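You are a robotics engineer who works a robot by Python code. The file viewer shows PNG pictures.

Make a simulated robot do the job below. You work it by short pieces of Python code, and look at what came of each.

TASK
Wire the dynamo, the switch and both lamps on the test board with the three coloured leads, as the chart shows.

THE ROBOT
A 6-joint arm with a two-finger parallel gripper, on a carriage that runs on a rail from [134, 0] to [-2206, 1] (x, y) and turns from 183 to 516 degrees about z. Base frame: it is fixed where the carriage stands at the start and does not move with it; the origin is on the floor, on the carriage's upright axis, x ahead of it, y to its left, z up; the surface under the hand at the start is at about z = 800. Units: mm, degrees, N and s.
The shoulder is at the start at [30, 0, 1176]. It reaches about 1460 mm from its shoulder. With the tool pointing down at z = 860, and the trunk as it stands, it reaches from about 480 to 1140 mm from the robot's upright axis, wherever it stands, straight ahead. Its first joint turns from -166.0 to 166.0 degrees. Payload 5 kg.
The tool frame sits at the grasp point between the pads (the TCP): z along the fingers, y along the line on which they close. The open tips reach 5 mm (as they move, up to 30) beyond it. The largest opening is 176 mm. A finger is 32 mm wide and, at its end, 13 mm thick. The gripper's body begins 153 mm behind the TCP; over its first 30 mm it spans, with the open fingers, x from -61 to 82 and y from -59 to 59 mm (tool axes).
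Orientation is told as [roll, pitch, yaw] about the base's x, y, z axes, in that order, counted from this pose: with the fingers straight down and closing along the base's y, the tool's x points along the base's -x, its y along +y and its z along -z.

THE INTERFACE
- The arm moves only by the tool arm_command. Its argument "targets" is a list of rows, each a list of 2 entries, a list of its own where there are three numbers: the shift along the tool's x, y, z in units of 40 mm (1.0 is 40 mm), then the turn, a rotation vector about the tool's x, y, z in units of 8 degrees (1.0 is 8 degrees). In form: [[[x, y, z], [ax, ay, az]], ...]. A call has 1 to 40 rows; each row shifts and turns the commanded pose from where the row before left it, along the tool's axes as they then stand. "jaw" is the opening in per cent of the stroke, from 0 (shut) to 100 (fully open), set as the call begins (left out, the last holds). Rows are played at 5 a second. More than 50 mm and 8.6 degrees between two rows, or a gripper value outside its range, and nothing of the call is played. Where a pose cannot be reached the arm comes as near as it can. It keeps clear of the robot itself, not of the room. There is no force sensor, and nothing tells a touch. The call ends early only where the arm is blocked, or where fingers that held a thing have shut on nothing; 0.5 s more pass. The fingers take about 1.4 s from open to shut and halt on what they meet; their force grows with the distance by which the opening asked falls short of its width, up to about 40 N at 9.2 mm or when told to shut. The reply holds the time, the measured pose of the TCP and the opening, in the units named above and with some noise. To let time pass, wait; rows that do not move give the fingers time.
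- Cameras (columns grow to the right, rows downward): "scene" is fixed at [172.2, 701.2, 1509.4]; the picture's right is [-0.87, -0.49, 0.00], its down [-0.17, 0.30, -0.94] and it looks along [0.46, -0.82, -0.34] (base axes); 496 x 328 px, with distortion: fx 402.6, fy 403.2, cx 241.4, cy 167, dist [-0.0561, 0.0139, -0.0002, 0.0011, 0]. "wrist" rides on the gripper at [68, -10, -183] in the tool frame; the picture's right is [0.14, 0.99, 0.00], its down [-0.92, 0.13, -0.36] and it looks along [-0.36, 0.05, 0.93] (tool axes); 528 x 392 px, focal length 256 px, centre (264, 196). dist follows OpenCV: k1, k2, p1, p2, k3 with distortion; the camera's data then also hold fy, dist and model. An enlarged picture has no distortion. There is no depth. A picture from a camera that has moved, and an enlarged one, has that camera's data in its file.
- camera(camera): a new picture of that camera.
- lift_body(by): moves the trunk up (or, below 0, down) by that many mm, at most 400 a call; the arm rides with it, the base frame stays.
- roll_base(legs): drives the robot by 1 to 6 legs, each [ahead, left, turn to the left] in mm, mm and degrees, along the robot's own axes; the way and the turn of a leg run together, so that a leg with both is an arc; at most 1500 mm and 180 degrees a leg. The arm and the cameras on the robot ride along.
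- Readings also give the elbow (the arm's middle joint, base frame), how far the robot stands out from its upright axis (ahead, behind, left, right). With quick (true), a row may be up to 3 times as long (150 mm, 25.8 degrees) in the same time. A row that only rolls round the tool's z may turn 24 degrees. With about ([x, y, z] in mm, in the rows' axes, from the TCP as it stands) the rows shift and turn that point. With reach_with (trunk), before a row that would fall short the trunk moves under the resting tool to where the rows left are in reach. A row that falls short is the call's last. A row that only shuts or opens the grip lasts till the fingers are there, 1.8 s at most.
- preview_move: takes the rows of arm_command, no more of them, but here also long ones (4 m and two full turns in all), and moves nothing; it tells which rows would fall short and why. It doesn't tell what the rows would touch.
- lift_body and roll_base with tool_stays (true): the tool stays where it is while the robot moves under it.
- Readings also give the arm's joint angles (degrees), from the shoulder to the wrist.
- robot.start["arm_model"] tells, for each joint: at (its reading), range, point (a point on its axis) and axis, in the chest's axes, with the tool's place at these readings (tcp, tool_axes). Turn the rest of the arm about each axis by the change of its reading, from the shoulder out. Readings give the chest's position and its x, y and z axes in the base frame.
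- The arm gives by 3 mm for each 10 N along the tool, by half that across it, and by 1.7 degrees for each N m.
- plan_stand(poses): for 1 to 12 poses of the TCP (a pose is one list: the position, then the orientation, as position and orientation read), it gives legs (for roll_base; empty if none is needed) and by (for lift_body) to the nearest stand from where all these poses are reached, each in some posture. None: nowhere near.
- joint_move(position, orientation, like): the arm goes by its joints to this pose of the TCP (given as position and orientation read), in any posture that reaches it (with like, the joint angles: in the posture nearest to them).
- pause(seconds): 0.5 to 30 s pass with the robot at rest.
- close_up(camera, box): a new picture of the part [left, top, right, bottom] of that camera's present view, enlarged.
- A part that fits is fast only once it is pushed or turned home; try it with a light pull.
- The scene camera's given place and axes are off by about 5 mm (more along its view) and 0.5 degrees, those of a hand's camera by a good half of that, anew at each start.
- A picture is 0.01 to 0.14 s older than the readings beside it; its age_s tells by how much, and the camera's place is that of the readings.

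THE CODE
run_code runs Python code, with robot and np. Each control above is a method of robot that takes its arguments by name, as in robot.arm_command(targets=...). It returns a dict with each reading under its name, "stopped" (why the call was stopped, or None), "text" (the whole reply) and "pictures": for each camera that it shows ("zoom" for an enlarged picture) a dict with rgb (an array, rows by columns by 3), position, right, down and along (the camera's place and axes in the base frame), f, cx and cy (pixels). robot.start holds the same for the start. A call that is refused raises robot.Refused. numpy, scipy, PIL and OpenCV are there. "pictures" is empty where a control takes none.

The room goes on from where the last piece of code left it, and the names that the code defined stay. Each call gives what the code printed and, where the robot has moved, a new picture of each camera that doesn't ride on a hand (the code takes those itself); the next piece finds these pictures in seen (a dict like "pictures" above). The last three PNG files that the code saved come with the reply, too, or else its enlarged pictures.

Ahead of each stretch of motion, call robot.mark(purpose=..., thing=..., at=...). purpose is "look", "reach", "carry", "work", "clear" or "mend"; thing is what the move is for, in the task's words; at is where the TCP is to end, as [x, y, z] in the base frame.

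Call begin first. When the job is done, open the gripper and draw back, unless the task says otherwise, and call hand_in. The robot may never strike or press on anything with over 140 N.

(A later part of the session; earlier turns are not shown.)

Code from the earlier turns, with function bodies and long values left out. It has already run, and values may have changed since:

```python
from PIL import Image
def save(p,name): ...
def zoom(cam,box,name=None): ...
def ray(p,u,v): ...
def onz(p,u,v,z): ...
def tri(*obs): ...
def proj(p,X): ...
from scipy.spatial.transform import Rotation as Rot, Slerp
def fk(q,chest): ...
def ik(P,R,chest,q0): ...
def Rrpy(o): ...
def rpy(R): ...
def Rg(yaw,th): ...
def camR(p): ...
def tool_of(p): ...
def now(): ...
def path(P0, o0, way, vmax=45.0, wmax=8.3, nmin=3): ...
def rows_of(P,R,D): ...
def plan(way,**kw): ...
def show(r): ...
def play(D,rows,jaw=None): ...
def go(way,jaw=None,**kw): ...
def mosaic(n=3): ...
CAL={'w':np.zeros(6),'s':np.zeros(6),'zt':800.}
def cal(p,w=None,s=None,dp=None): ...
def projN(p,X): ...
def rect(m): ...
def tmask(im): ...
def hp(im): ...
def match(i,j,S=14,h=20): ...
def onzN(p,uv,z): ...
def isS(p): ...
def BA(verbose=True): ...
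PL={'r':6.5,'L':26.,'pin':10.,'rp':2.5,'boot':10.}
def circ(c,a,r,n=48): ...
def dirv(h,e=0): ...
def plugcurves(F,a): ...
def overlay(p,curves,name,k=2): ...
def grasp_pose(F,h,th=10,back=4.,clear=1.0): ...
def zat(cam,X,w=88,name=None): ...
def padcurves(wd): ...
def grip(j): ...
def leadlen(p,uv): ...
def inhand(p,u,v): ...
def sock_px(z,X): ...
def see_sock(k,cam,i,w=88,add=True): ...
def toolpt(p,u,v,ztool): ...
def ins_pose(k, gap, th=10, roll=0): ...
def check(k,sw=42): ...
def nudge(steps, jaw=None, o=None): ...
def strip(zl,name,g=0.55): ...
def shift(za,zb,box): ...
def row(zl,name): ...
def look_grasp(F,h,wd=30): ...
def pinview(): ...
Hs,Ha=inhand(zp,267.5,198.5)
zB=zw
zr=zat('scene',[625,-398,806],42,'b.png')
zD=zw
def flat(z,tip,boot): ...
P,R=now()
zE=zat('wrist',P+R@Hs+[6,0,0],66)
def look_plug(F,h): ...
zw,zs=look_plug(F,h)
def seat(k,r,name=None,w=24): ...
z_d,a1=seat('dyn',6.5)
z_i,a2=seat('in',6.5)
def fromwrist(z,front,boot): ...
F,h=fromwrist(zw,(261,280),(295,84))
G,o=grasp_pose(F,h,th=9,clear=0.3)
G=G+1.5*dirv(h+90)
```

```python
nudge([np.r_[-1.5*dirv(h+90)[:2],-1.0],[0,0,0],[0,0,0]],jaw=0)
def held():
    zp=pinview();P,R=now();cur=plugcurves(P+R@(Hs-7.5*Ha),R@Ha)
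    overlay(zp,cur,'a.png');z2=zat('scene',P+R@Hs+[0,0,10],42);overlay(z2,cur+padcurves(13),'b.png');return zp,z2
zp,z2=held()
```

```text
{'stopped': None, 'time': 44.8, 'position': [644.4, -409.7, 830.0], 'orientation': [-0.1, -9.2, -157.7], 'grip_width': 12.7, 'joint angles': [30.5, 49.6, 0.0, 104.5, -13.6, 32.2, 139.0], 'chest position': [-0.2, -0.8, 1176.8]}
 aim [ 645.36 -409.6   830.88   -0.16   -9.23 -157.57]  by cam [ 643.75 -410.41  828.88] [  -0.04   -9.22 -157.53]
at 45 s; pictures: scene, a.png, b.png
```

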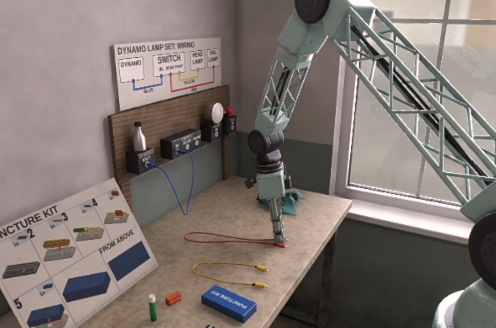

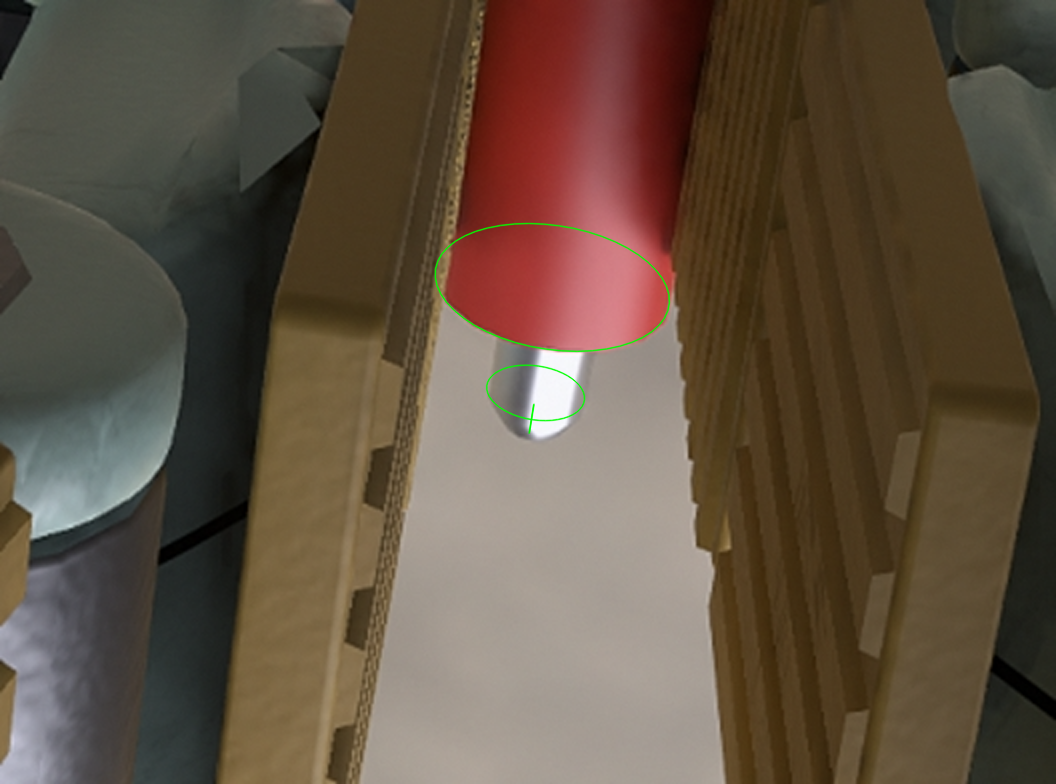

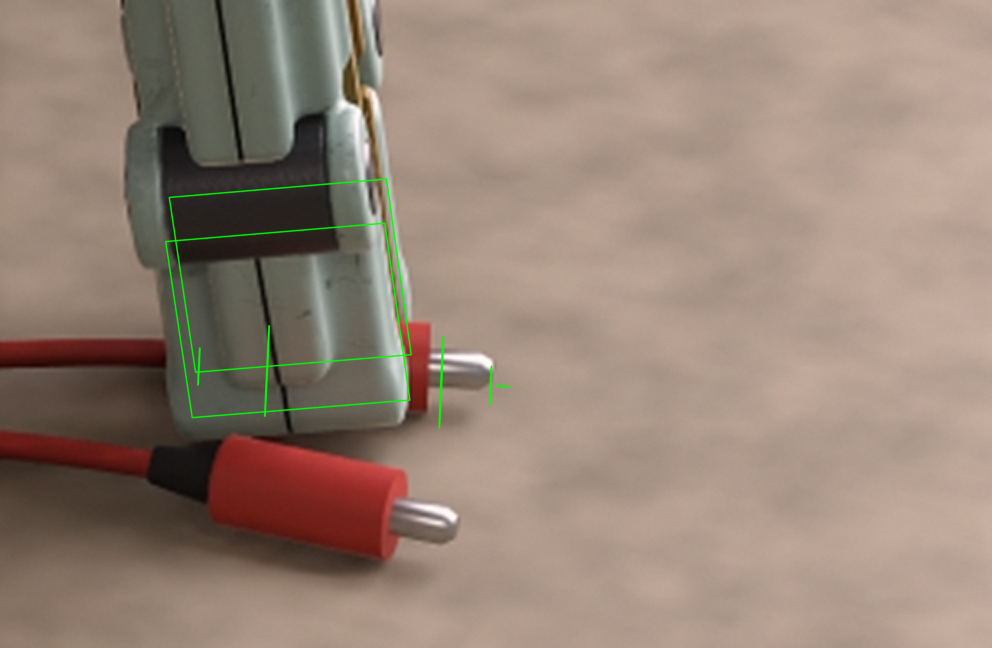

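```python
def inhand(p,u,v,ztcp):
    P,R=tool_of(p);S=onz(cal(p),u,v,CAL['zt']+PL['r']+P[2]-ztcp);a=dirv(rpy(R)[2])
    return R.T@(S-P),R.T@a
Hs,Ha=inhand(zp,269,198.5,830.0);print(Hs,Ha)
G,o=ins_pose('rear',6,th=9.2);print(G,o)
robot.mark(purpose='carry',thing='red lead to switch REAR',at=G.tolist())
go([([645,-412,950],[0,-9,-150]),([790,-460,1092],[0,-9,-40]),([930,G[1],G[2]],o),(G,o)],vmax=38)
zw,zs=check('rear')
seat('dyn',6.5,'c.png');
```

```text
[-26.59  -0.05  29.17] [-0.99  0.    0.16]
[ 994.9  -440.04 1092.35] [ 0.  -9.2  0. ]
{'stopped': None, 'time': 49.9, 'position': [996.1, -437.4, 1093.2], 'orientation': [0.2, -8.9, -0.2], 'grip_width': 12.7, 'joint angles': [25.7, 54.0, 0.0, 53.8, 4.5, 64.2, -27.2], 'chest position': [-0.2, -0.9, 1176.7]}
 aim [ 994.9  -440.04 1092.35    0.     -9.2     0.  ]  by cam [ 996.01 -437.8  1092.63] [ 0.28 -9.22 -0.24]
tip-socket [-4.88  2.25  0.29] axis [ 1. -0. -0.]
at 50 s; pictures: scene, a.png, b.png, c.png
```

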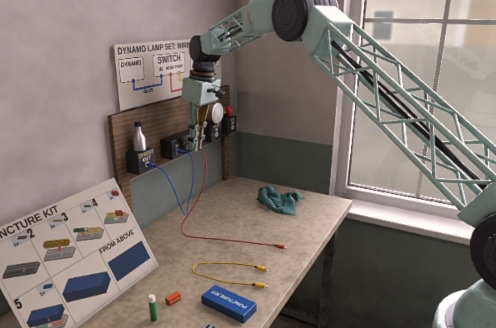

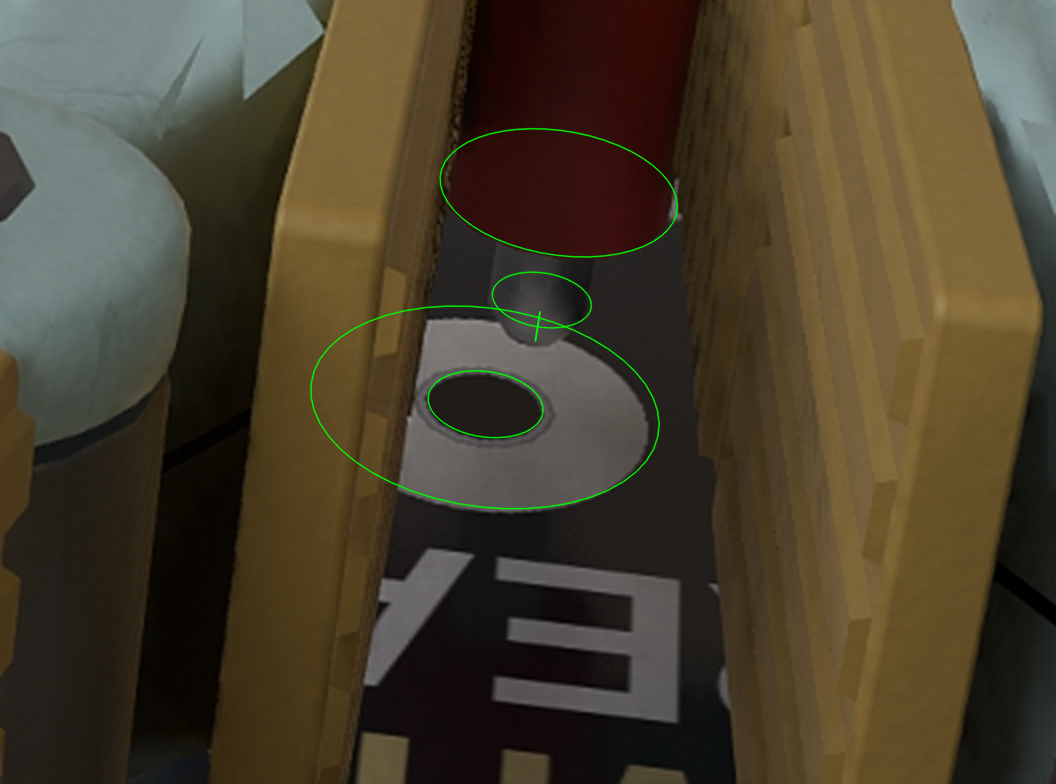

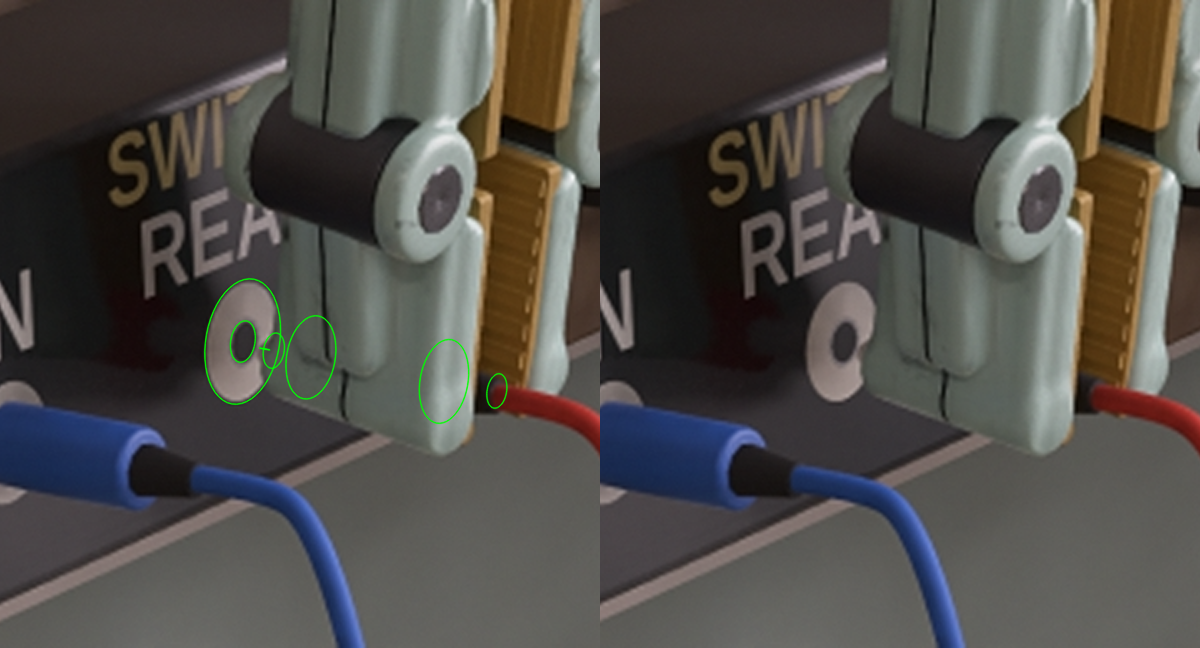

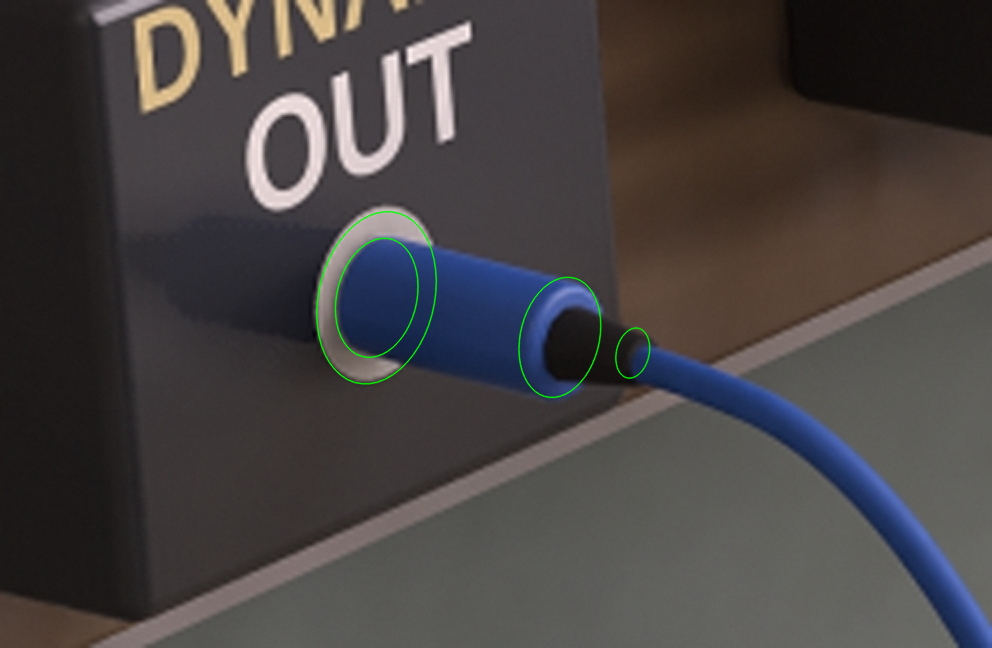

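```python
robot.mark(purpose='work',thing='red plug into switch REAR',at=ins_pose('rear',-10)[0].tolist())
nudge([[1.5,-1.2,0.2],[2,-0.5,0.1],[2,0,0],[2.2,0,0]])
zw,zs=check('rear');zA=zw
```

```text
{'stopped': None, 'time': 51.1, 'position': [1003.1, -440.3, 1093.2], 'orientation': [0.2, -8.9, -0.2], 'grip_width': 12.7, 'joint angles': [25.6, 54.9, 0.0, 51.7, 4.5, 65.4, -27.0], 'chest position': [-0.2, -0.9, 1176.8]}
 aim [1003.71 -439.5  1092.93    0.28   -9.22   -0.24]  by cam [1002.72 -440.52 1093.17] [ 0.33 -9.06 -0.18]
tip-socket [ 1.77 -0.42  0.74] axis [ 1. -0. -0.]
at 51 s; pictures: scene, a.png, b.png
```

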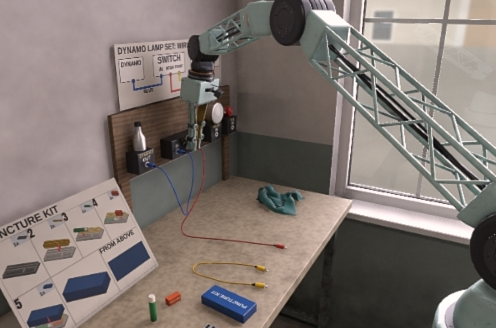

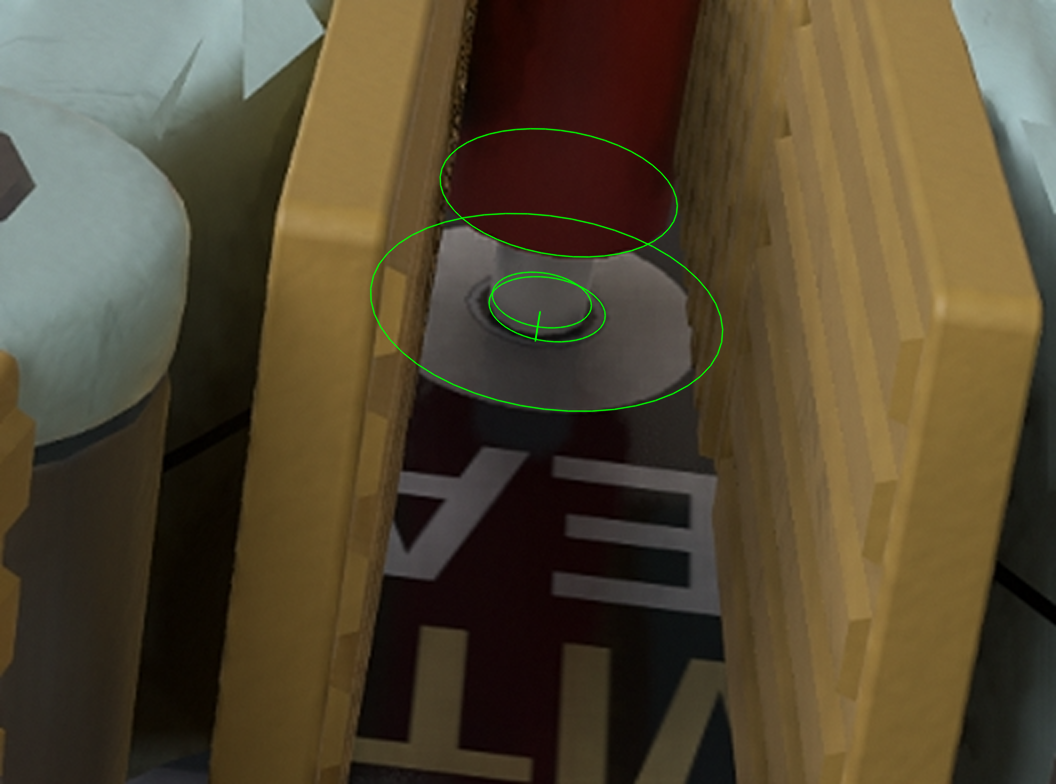

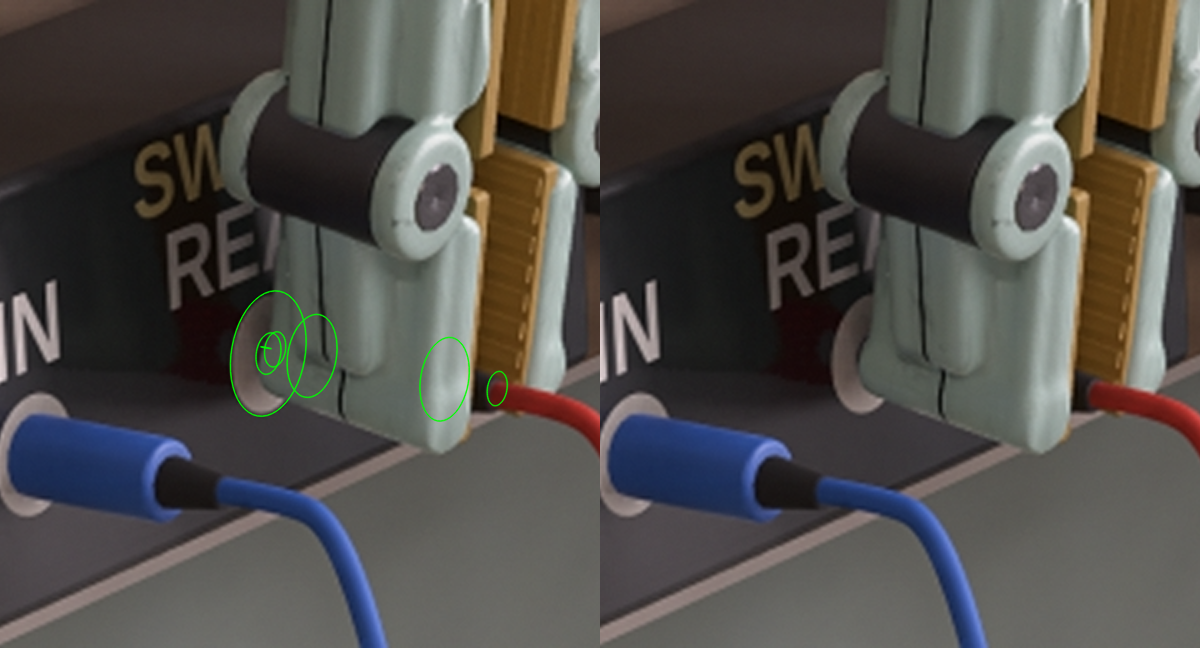

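```python
nudge([[3,-0.4,0],[3,0,0],[3,0,0],[2.3,0,0]])
zw,zs=check('rear');zB=zw;strip([zA,zB],'a.png')
```

```text
{'stopped': None, 'time': 52.1, 'position': [1010.7, -441.0, 1094.7], 'orientation': [0.2, -8.6, -0.2], 'grip_width': 12.7, 'joint angles': [25.4, 56.2, 0.0, 48.6, 4.3, 67.6, -26.6], 'chest position': [-1.2, -0.8, 1176.8]}
 aim [1014.02 -440.92 1093.17    0.33   -9.06   -0.18]  by cam [1011.39 -439.51 1094.07] [ 0.5  -8.68 -0.2 ]
tip-socket [10.27  0.68  1.41] axis [ 1.   -0.   -0.01]
at 52 s; pictures: scene, b.png, a.png
```

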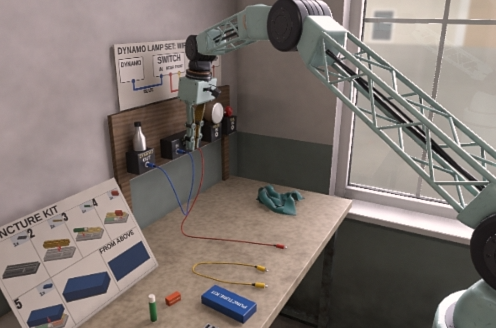

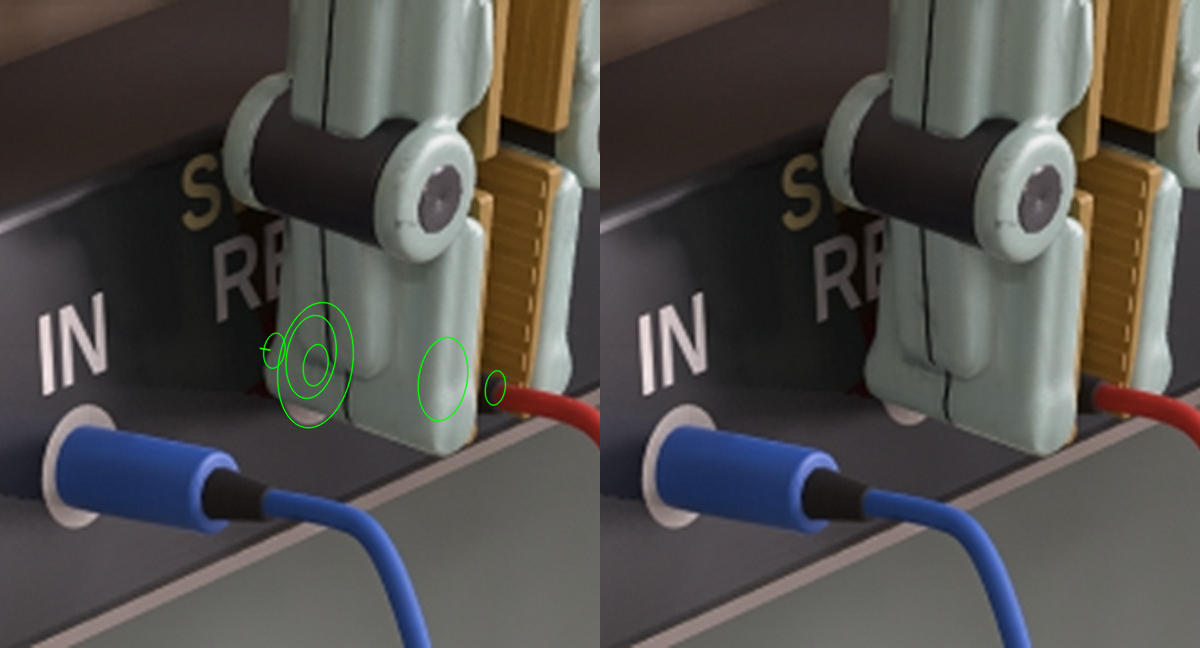

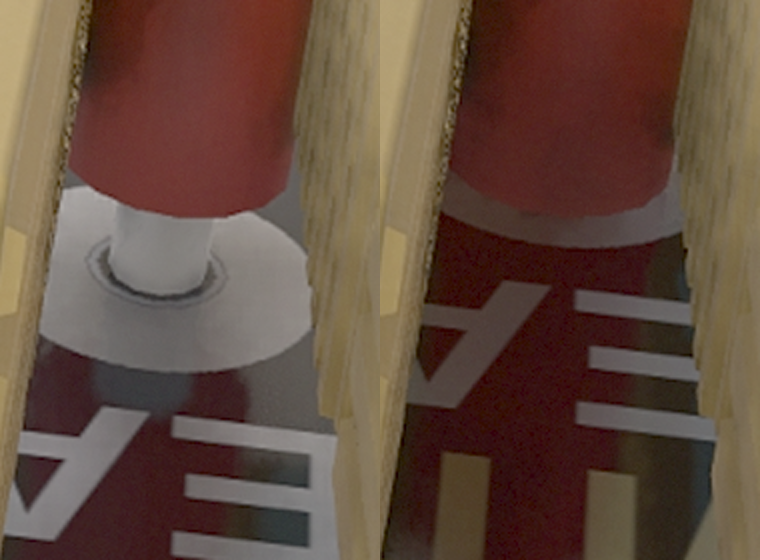

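```python
robot.mark(purpose='work',thing='light pull on red plug in switch REAR',at=ins_pose('rear',-9)[0].tolist())
nudge([[-3,0,0],[-2.1,0,0],[0,0,0]])
zw,zs=check('rear');zC=zw
print('label shift px (7.5 px = 1 mm)',shift(zB,zC,(235,160,335,245)));strip([zB,zC],'a.png')
```

```text
{'stopped': None, 'time': 52.8, 'position': [1010.3, -440.8, 1094.3], 'orientation': [0.0, -9.5, -0.2], 'grip_width': 12.7, 'joint angles': [25.5, 55.4, 0.0, 50.6, 4.5, 65.5, -26.7], 'chest position': [-0.3, 0.7, 1175.9]}
 aim [1006.29 -439.51 1094.07    0.5    -8.68   -0.2 ]  by cam [1011.2  -439.32 1092.72] [ 0.12 -9.58 -0.31]
tip-socket [10.47  0.6   0.59] axis [ 1.   -0.    0.01]
label shift px (7.5 px = 1 mm) (-1, 3, 0.98)
at 53 s; pictures: scene, b.png, a.png
```

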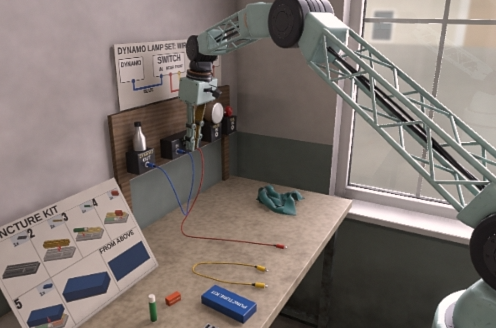

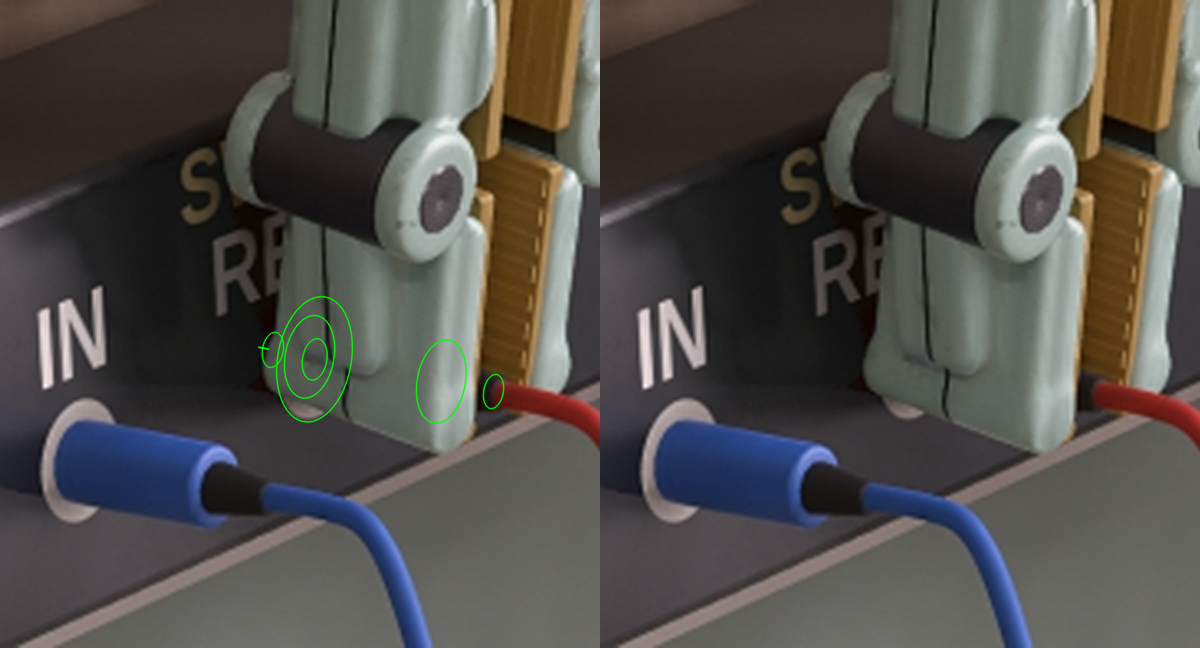

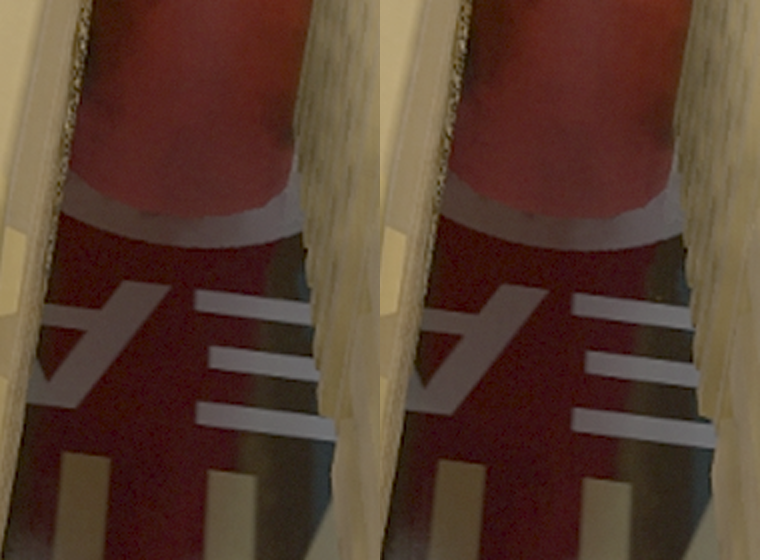

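```python
robot.mark(purpose='clear',thing='red plug in switch REAR',at=[1000,-440,1135])
grip(14)
P,R=now();zE=zat('wrist',P+R@Hs+[6,0,0],66);strip([zC,zE],'c.png')
G=np.array([1008.5,-220.5,1087.]);o=[0,-9,0]
robot.mark(purpose='mend',thing='blue plug not quite home in dynamo OUT',at=G.tolist())
go([([998,-440,1145],o),([995,-220.5,1148],o),(G+[-3,0,25],o)],vmax=36)
PL['r']=6.5
S=CAL['X']['dyn'];zw=zat('wrist',S-[12,0,0],88);overlay(zw,plugcurves(S,np.array([1.,0,0]))+[circ(S,np.array([1.,0,0]),9.4)]+padcurves(24.7),'a.png')
seat('rear',6.6,'b.png');
```

```text
{'stopped': None, 'time': 53.6, 'position': [1009.3, -441.2, 1093.6], 'orientation': [0.1, -9.4, -0.3], 'grip_width': 24.1, 'joint angles': [25.5, 55.4, 0.0, 50.6, 4.5, 65.6, -26.8], 'chest position': [-0.5, 0.7, 1175.9]}
[1009.   -440.31 1092.36] [ 0.24 -9.42 -0.23]
{'stopped': None, 'time': 56.1, 'position': [1005.0, -220.5, 1111.5], 'orientation': [-0.3, -8.5, 0.2], 'grip_width': 24.1, 'joint angles': [13.3, 46.6, 0.0, 67.3, 2.0, 57.7, -14.5], 'chest position': [-0.7, 0.8, 1175.9]}
 aim [1005.5 -220.5 1112.     0.    -9.     0. ]  by cam [1005.49 -219.74 1110.7 ] [-0.06 -8.64  0.32]
at 56 s; pictures: scene, c.png, a.png, b.png
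```

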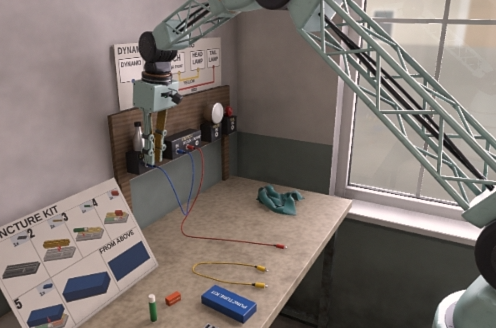

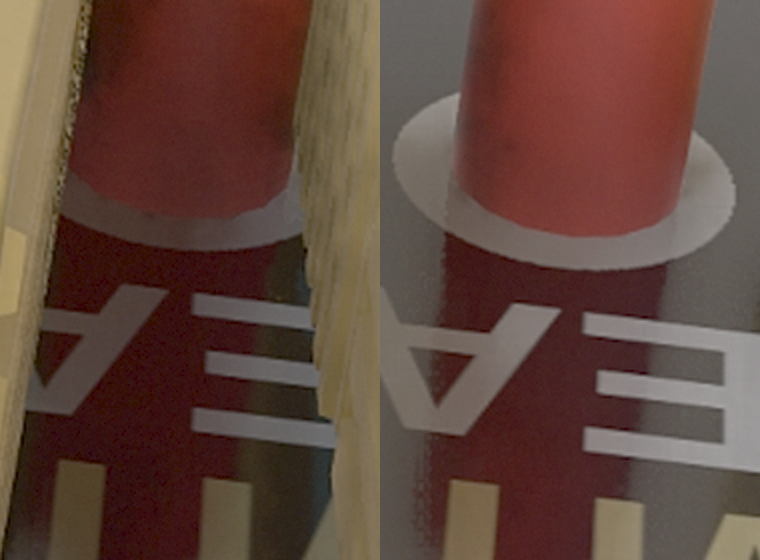

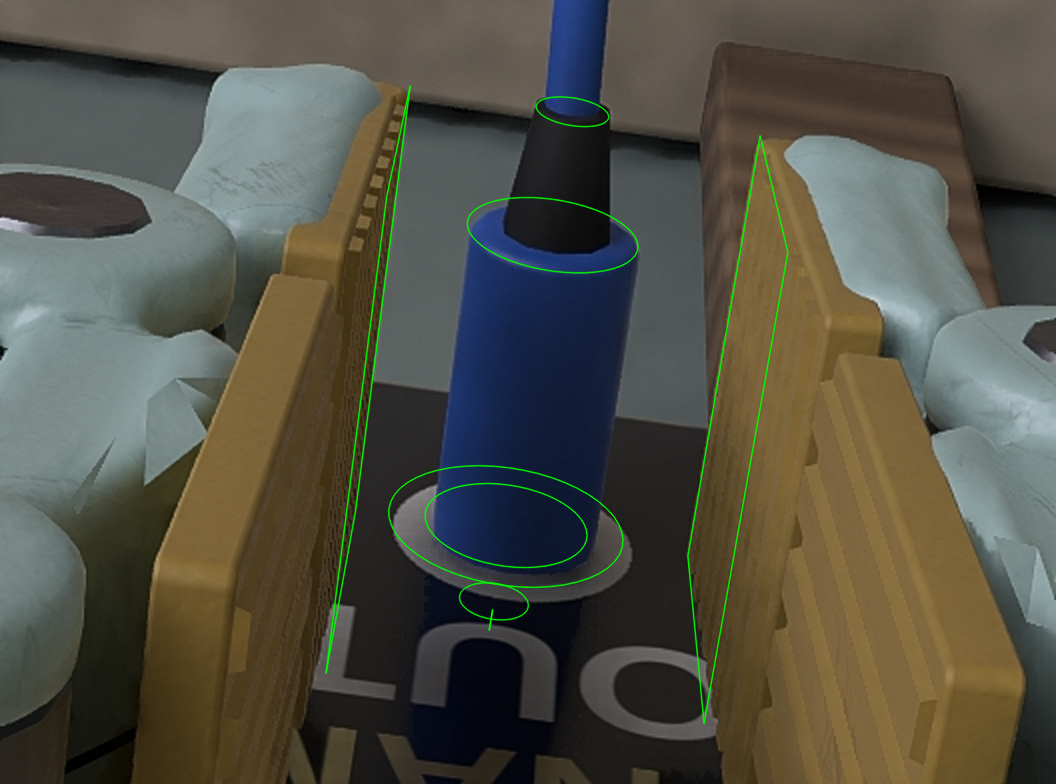

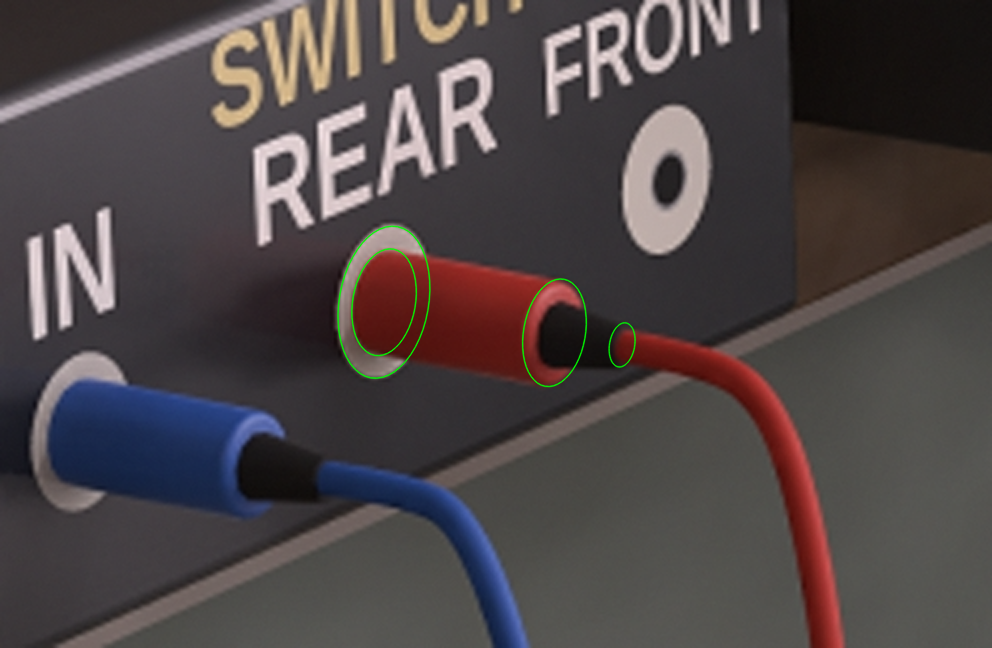

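```python
P,R=now()
go([(P+[2.2,0,-24],[0,-11,0])],vmax=15)
grip(0)
def zfix(): 
    P,R=now();return zat('wrist',P+R@np.array([-32.5,0,28.]),66)
zA=zfix();P,R=now()
zs=zat('scene',S-[10,0,-5],42)
overlay(zA,plugcurves(S,np.array([1.,0,0]))+[circ(S,np.array([1.,0,0]),9.4)]+padcurves(13),'a.png');overlay(zs,plugcurves(S,np.array([1.,0,0]))+padcurves(13),'b.png');strip([zA],'c.png')
print('finger front to face',S[0]-(P+R@[-16,0,29.4])[0])
```

```text
{'stopped': None, 'time': 57.3, 'position': [1008.3, -221.1, 1088.2], 'orientation': [-0.2, -11.2, -0.1], 'grip_width': 24.1, 'joint angles': [13.5, 46.4, 0.0, 71.1, 3.0, 51.6, -15.0], 'chest position': [-0.6, 0.6, 1176.0]}
 aim [1007.69 -219.74 1086.7     0.    -11.      0.  ]  by cam [1007.12 -220.28 1087.  ] [ -0.16 -11.2   -0.11]
{'stopped': None, 'time': 58.0, 'position': [1008.3, -220.6, 1088.0], 'orientation': [-0.2, -11.1, 0.0], 'grip_width': 13.0, 'joint angles': [13.5, 46.4, 0.0, 71.1, 3.0, 51.7, -15.1], 'chest position': [-0.5, 0.7, 1175.9]}
[1007.15 -219.77 1086.86] [ -0.16 -11.18  -0.05]
finger front to face 5.754228242901718
at 58 s; pictures: scene, a.png, b.png, c.png
```

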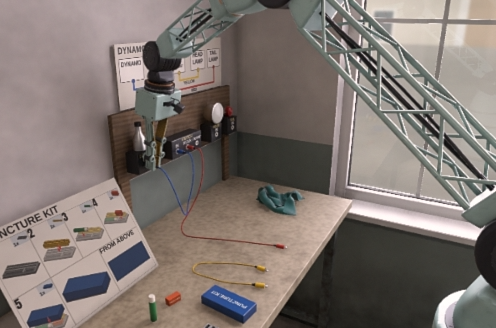

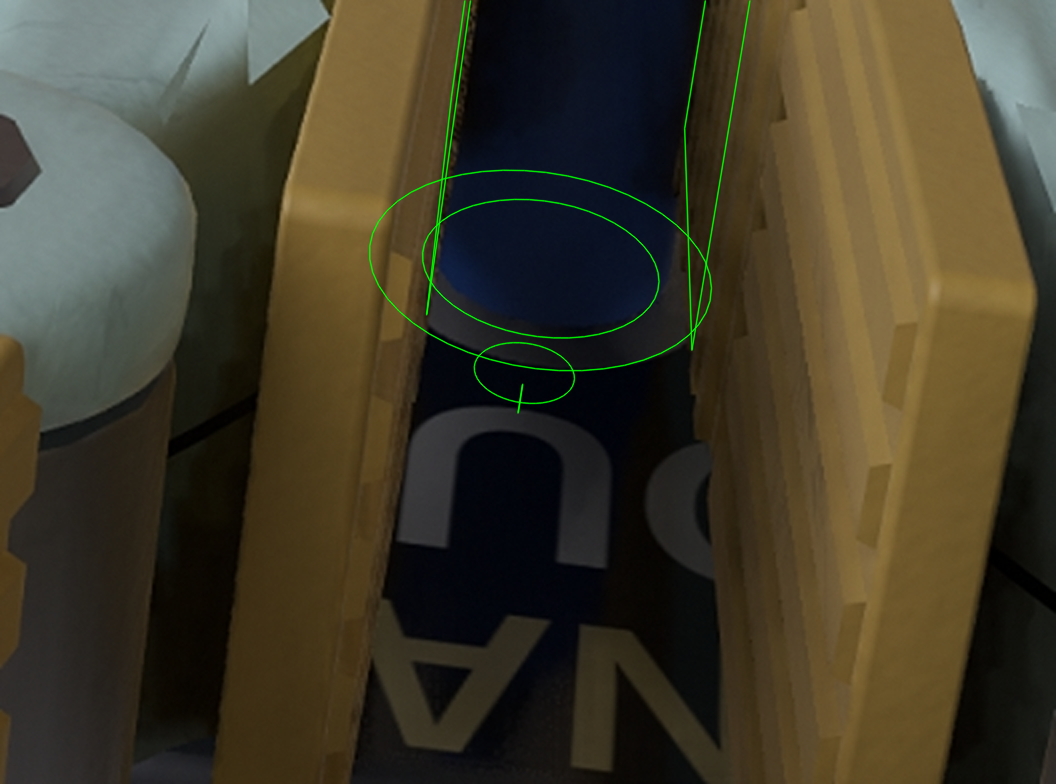

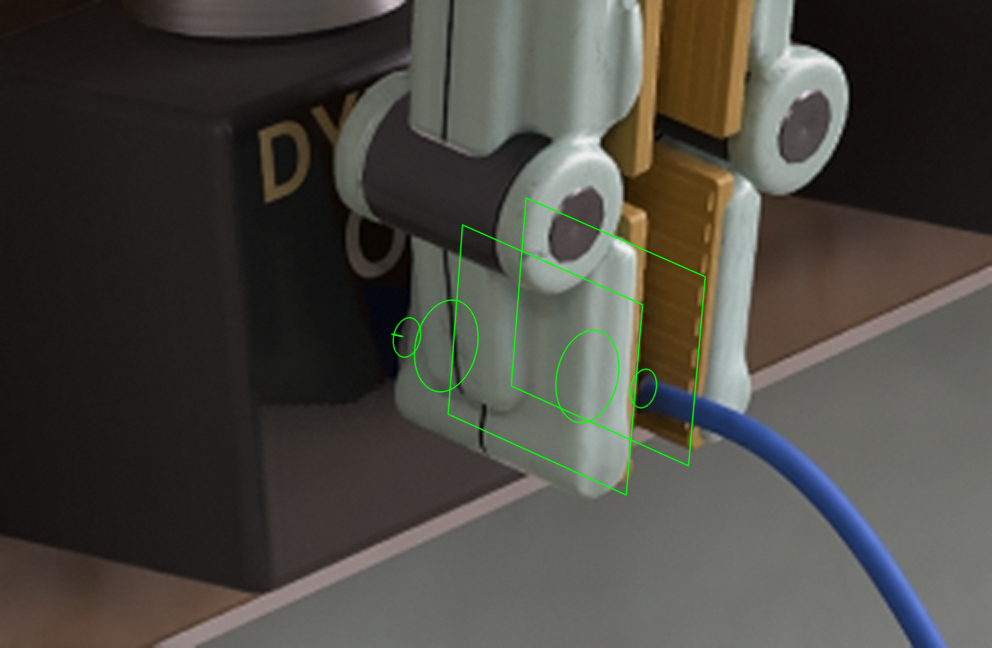

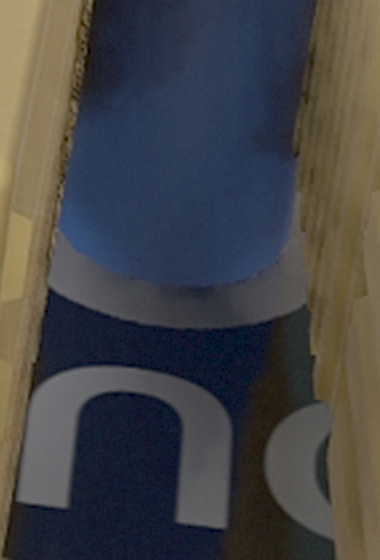

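```python
robot.mark(purpose='work',thing='press blue plug home in dynamo OUT',at=[1009,-220,1088])
P,R=now();D=[]
for ang,dx in[(0.9,0.3),(1.7,1.0),(1.7,2.5),(1.7,4.2),(1.7,4.2)]:
    Q=Rot.from_euler('y',ang,degrees=True).as_matrix()
    D.append(np.r_[S+Q@(P-S)+[dx,0,0.2],rpy(Q@R)])
D=np.array(D);play(D,rows_of(P,R,D))
zB=zfix();strip([zA,zB],'a.png')
zs=zat('scene',S-[10,0,-5],42);overlay(zs,plugcurves(S,np.array([1.,0,0])),'b.png');
```

```text
{'stopped': None, 'time': 59.1, 'position': [1007.9, -220.6, 1088.3], 'orientation': [0.0, -8.9, 0.3], 'grip_width': 13.0, 'joint angles': [13.4, 47.6, 0.0, 68.0, 2.6, 55.7, -14.8], 'chest position': [-0.7, -0.2, 1176.7]}
 aim [1011.92 -219.77 1087.86   -0.16   -9.48   -0.05]  by cam [1009.44 -219.89 1088.3 ] [ 0.1  -8.99  0.22]
at 59 s; pictures: scene, a.png, b.png
```

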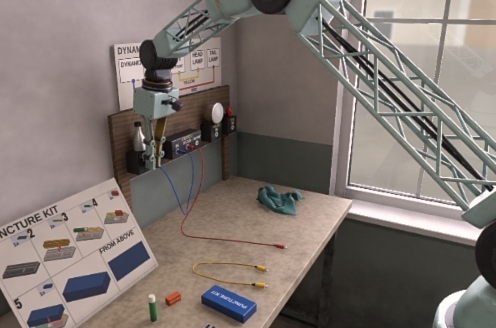

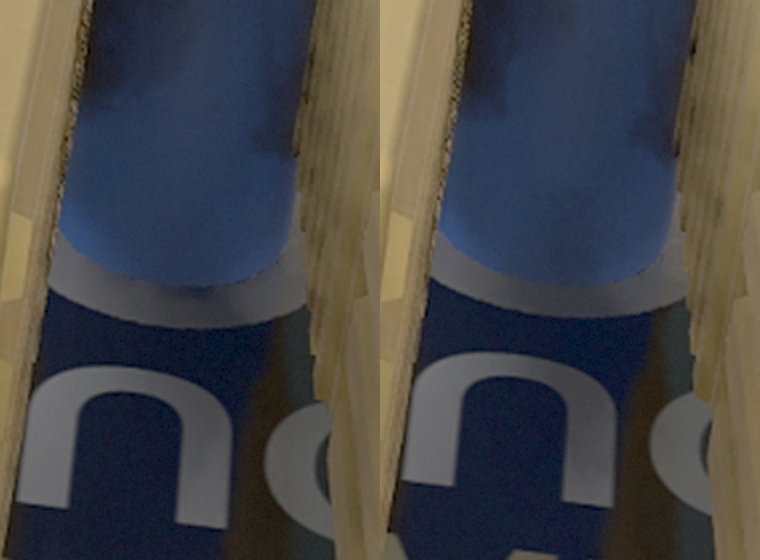

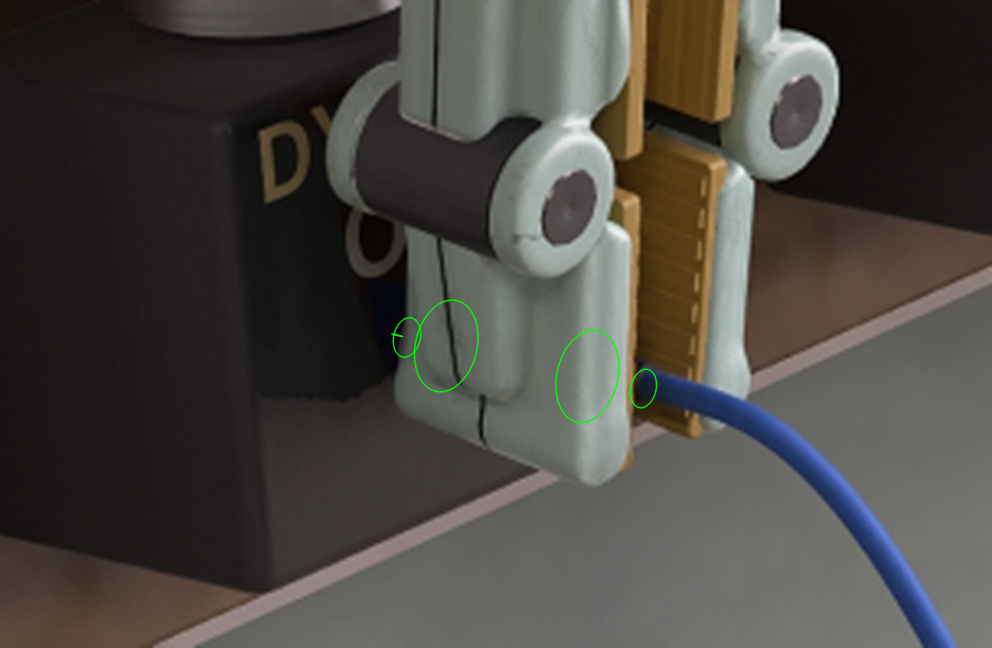

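```python
robot.mark(purpose='work',thing='light pull on blue plug in dynamo OUT',at=[1007,-220,1088])
nudge([[-3,0,0],[-2.3,0,0],[0,0,0]])
zC=zfix();strip([zB,zC],'a.png');print(shift(zB,zC,(235,190,335,275)))
zr=zat('scene',[625,-378,806],42);zy=zat('scene',[610,-200,806],42);row([zr,zy],'b.png')
zz=zoom('scene',[130,110,310,300],'c.png')
```

```text
{'stopped': None, 'time': 59.9, 'position': [1007.6, -220.4, 1087.9], 'orientation': [0.0, -9.7, 0.0], 'grip_width': 13.0, 'joint angles': [13.4, 47.1, 0.0, 69.2, 2.7, 54.3, -14.9], 'chest position': [0.0, -0.1, 1175.7]}
 aim [1004.14 -219.89 1088.3     0.1    -8.99    0.22]  by cam [1008.4  -220.78 1087.54] [-0.05 -9.67  0.1 ]
(-1, 2, 0.99)
at 60 s; pictures: scene, a.png, b.png, c.png
```

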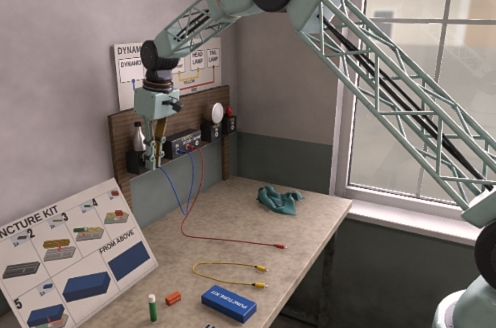

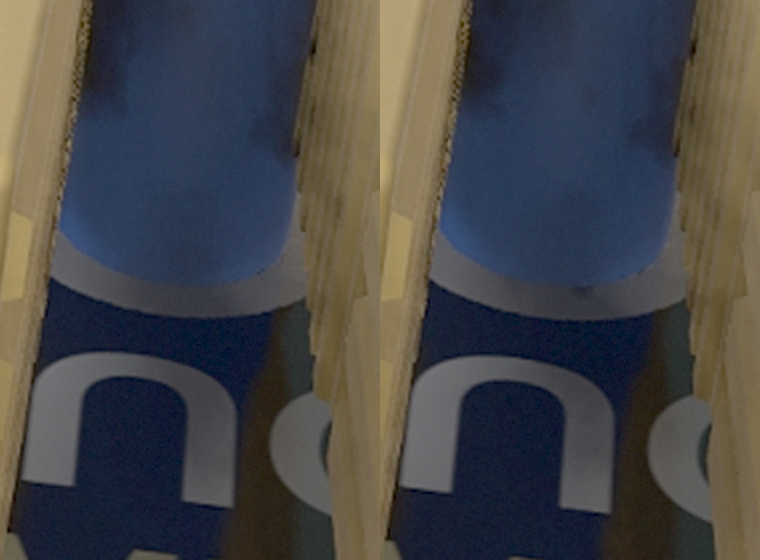

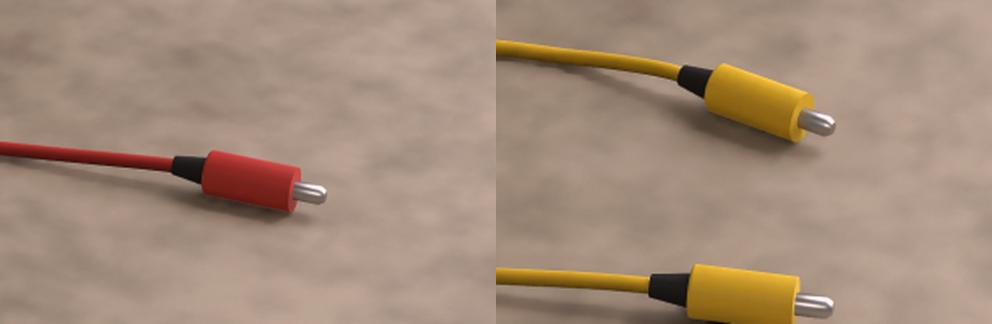

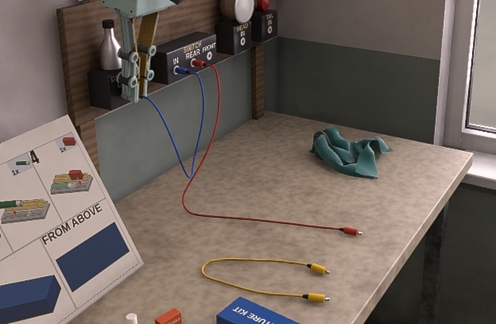

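```python
robot.mark(purpose='clear',thing='blue plug in dynamo OUT',at=[995,-221,1140])
grip(15)
zE=zfix();strip([zC,zE],'a.png')
PL['r']=6.6;Fr,hr=flat(zr,(328,196),(172,165))
PL['r']=6.9;Fy,hy=flat(zy,(340,128),(184,75));Fy2,hy2=flat(zy,(339,307),(154,286))
CAL['X']['tail']=np.array([1034.4,-769.8,1067.5])
for cx,cz in [(130,1176),(130,1220),(130,1260),(100,1260),(60,1176),(0,1176)]:
    ch=np.array([cx,0,cz]);print('stand',cx,cz)
    for k,F_,h_,th in[('r2',Fr,hr,10),('y1',Fy,hy,11),('y2',Fy2,hy2,11)]:
        G,o=grasp_pose(F_,h_,th);q,e=ik(G,Rrpy(o),ch,[20,40,0,100,0,50,150]);print(' ',k,q.round(0),round(e,1))
    for k,rl in[('tail',0),('tail',-8),('tail',-14),('head',0),('head',-10)]:
        G,o=ins_pose(k,-14,10,rl);q,e=ik(G,Rrpy(o),ch,[25,50,0,50,0,60,-25]);print(' ',k,rl,q.round(0),round(e,1))
```

```text
{'stopped': None, 'time': 60.7, 'position': [1007.2, -221.2, 1088.9], 'orientation': [-0.1, -9.7, -0.5], 'grip_width': 26.0, 'joint angles': [13.5, 46.9, 0.0, 69.6, 2.6, 54.0, -14.4], 'chest position': [-0.3, -0.2, 1175.7]}
[1006.7  -221.16 1087.92] [ 0.14 -9.82 -0.36]
len 46.155044373839466 F [ 608.16 -372.17  805.46] h -172.02403083714478
len 46.15039566871899 F [ 606.28 -226.01  805.76] h 178.221829248958
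len 45.57680843735835 F [ 573.87 -155.4   805.76] h -161.25921433431296
stand 130 1176
  r2 [ 34.  45.   0. 122. -18.  22. 155.] 0.0
  y1 [ 23.  43.   0. 130. -13.  18. 171.] 0.0
  y2 [ 14.  42.   0. 138. -33.  11. 180.] 0.0
  tail 0 [ 44.  74.   0.   9.   7.  89. -44.] 7.2
  tail -8 [ 42.  64.   0.  33.   1.  71. -43.] 0.0
  tail -14 [ 41.  59.   0.  43.  -4.  61. -40.] 0.0
  head 0 [ 39.  55.   0.  52.   7.  66. -41.] 0.0
  head -10 [ 36.  51.   0.  61.  -3.  54. -36.] 0.0
stand 130 1220
  r2 [ 34.  49.   0. 122. -22.  18. 159.] 0.0
  y1 [ 23.  48.   0. 129. -16.  14. 175.] 0.0
  y2 [ 14.  47.   0. 138. -51.   8. 198.] 0.0
  tail 0 [ 44.  76.   0.   9.   7.  87. -44.] 1.4
  tail -8 [ 42.  64.   0.  37.   1.  66. -43.] 0.0
  tail -14 [ 41.  60.   0.  46.  -5.  57. -40.] 0.0
  head 0 [ 39.  56.   0.  54.   7.  62. -42.] 0.0
  head -10 [ 36.  52.   0.  64.  -3.  50. -35.] 0.0
stand 130 1260
  r2 [ 34.  52.   0. 121. -26.  16. 163.] 0.0
  y1 [ 23.  52.   0. 128. -21.  11. 180.] 0.0
  y2 [ 14.  51.   0. 137. -79.   6. 226.] 0.0
  tail 0 [ 44.  74.   0.  20.   7.  80. -45.] 0.0
  tail -8 [ 42.  65.   0.  40.   1.  62. -43.] 0.0
  tail -14 [ 41.  62.   0.  48.  -5.  53. -40.] 0.0
  head 0 [ 39.  58.   0.  56.   7.  59. -42.] 0.0
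  head -10 [ 36.  54.   0.  65.  -3.  47. -35.] 0.0
stand 100 1260
  r2 [ 33.  53.   0. 118. -21.  18. 160.] 0.0
  y1 [ 22.  52.   0. 125. -16.  14. 175.] 0.0
  y2 [ 14.  51.   0. 133. -51.   8. 199.] 0.0
  tail 0 [ 43.  78.   0.   9.   7.  84. -43.] 11.5
  tail -8 [ 41.  70.   0.  29.   1.  69. -42.] 0.0
  tail -14 [ 40.  65.   0.  40.  -5.  58. -39.] 0.0
  head 0 [ 38.  61.   0.  49.   7.  62. -41.] 0.0
  head -10 [ 35.  57.   0.  60.  -3.  50. -34.] 0.0
stand 60 1176
  r2 [ 31.  47.   0. 114. -14.  28. 154.] 0.0
  y1 [ 21.  45.   0. 121.  -9.  25. 169.] 0.0
  y2 [ 13.  43.   0. 130. -19.  18. 167.] 0.0
  tail 0 [ 42.  74.   0.   9.   7.  83. -41.] 40.8
  tail -8 [ 40.  74.   0.   9.   0.  81. -40.] 19.4
  tail -14 [ 38.  74.   0.   9.  -5.  79. -39.] 3.5
  head 0 [ 36.  64.   0.  31.   6.  77. -37.] 0.0
  head -10 [ 34.  58.   0.  46.  -3.  62. -34.] 0.0
stand 0 1176
  r2 [ 29.  49.   0. 107. -11.  33. 153.] 0.0
  y1 [ 19.  47.   0. 114.  -6.  30. 169.] 0.0
  y2 [ 11.  45.   0. 122. -14.  23. 163.] 0.0
  tail 0 [ 40.  75.   0.   9.   6.  78. -39.] 70.7
  tail -8 [ 38.  75.   0.   9.  -0.  76. -39.] 50.1
  tail -14 [ 36.  75.   0.   9.  -5.  74. -37.] 34.9
  head 0 [ 35.  74.   0.   9.   6.  86. -34.] 19.1
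  head -10 [ 32.  69.   0.  21.  -3.  76. -32.] 0.0
at 61 s; pictures: scene, a.png
```

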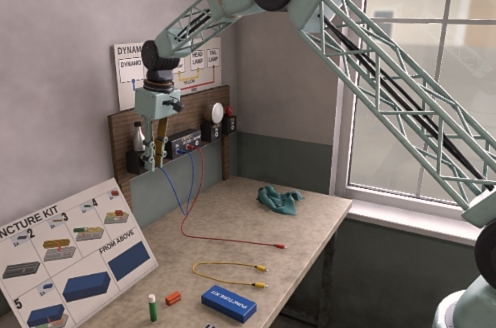

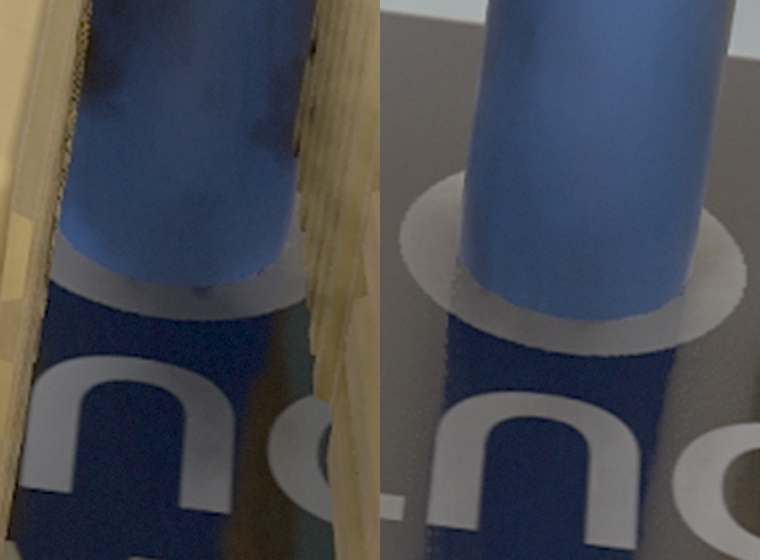

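```python
PL['r']=6.6;F,h=Fr,hr;G,o=grasp_pose(F,h,th=10,clear=-0.2)
robot.mark(purpose='reach',thing='red lead, second plug',at=G.tolist())
go([([995,-221,1148],[0,-10,0]),([740,-355,1120],[0,-10,-128]),(G+[0,0,45],o)],vmax=42)
zw,zs=look_plug(F,h)
seat('dyn',6.5,'b.png');
```

```text
{'stopped': None, 'time': 65.8, 'position': [630.9, -369.5, 879.8], 'orientation': [0.2, -10.5, -172.0], 'grip_width': 26.0, 'joint angles': [28.7, 45.2, 0.0, 106.8, -10.8, 36.8, 152.4], 'chest position': [-0.5, -0.0, 1175.8]}
 aim [ 632.78 -368.72  875.4     0.    -10.   -172.02]  by cam [ 630.41 -372.05  879.89] [   0.31  -10.53 -172.01]
at 66 s; pictures: scene, a.png, b.png
```

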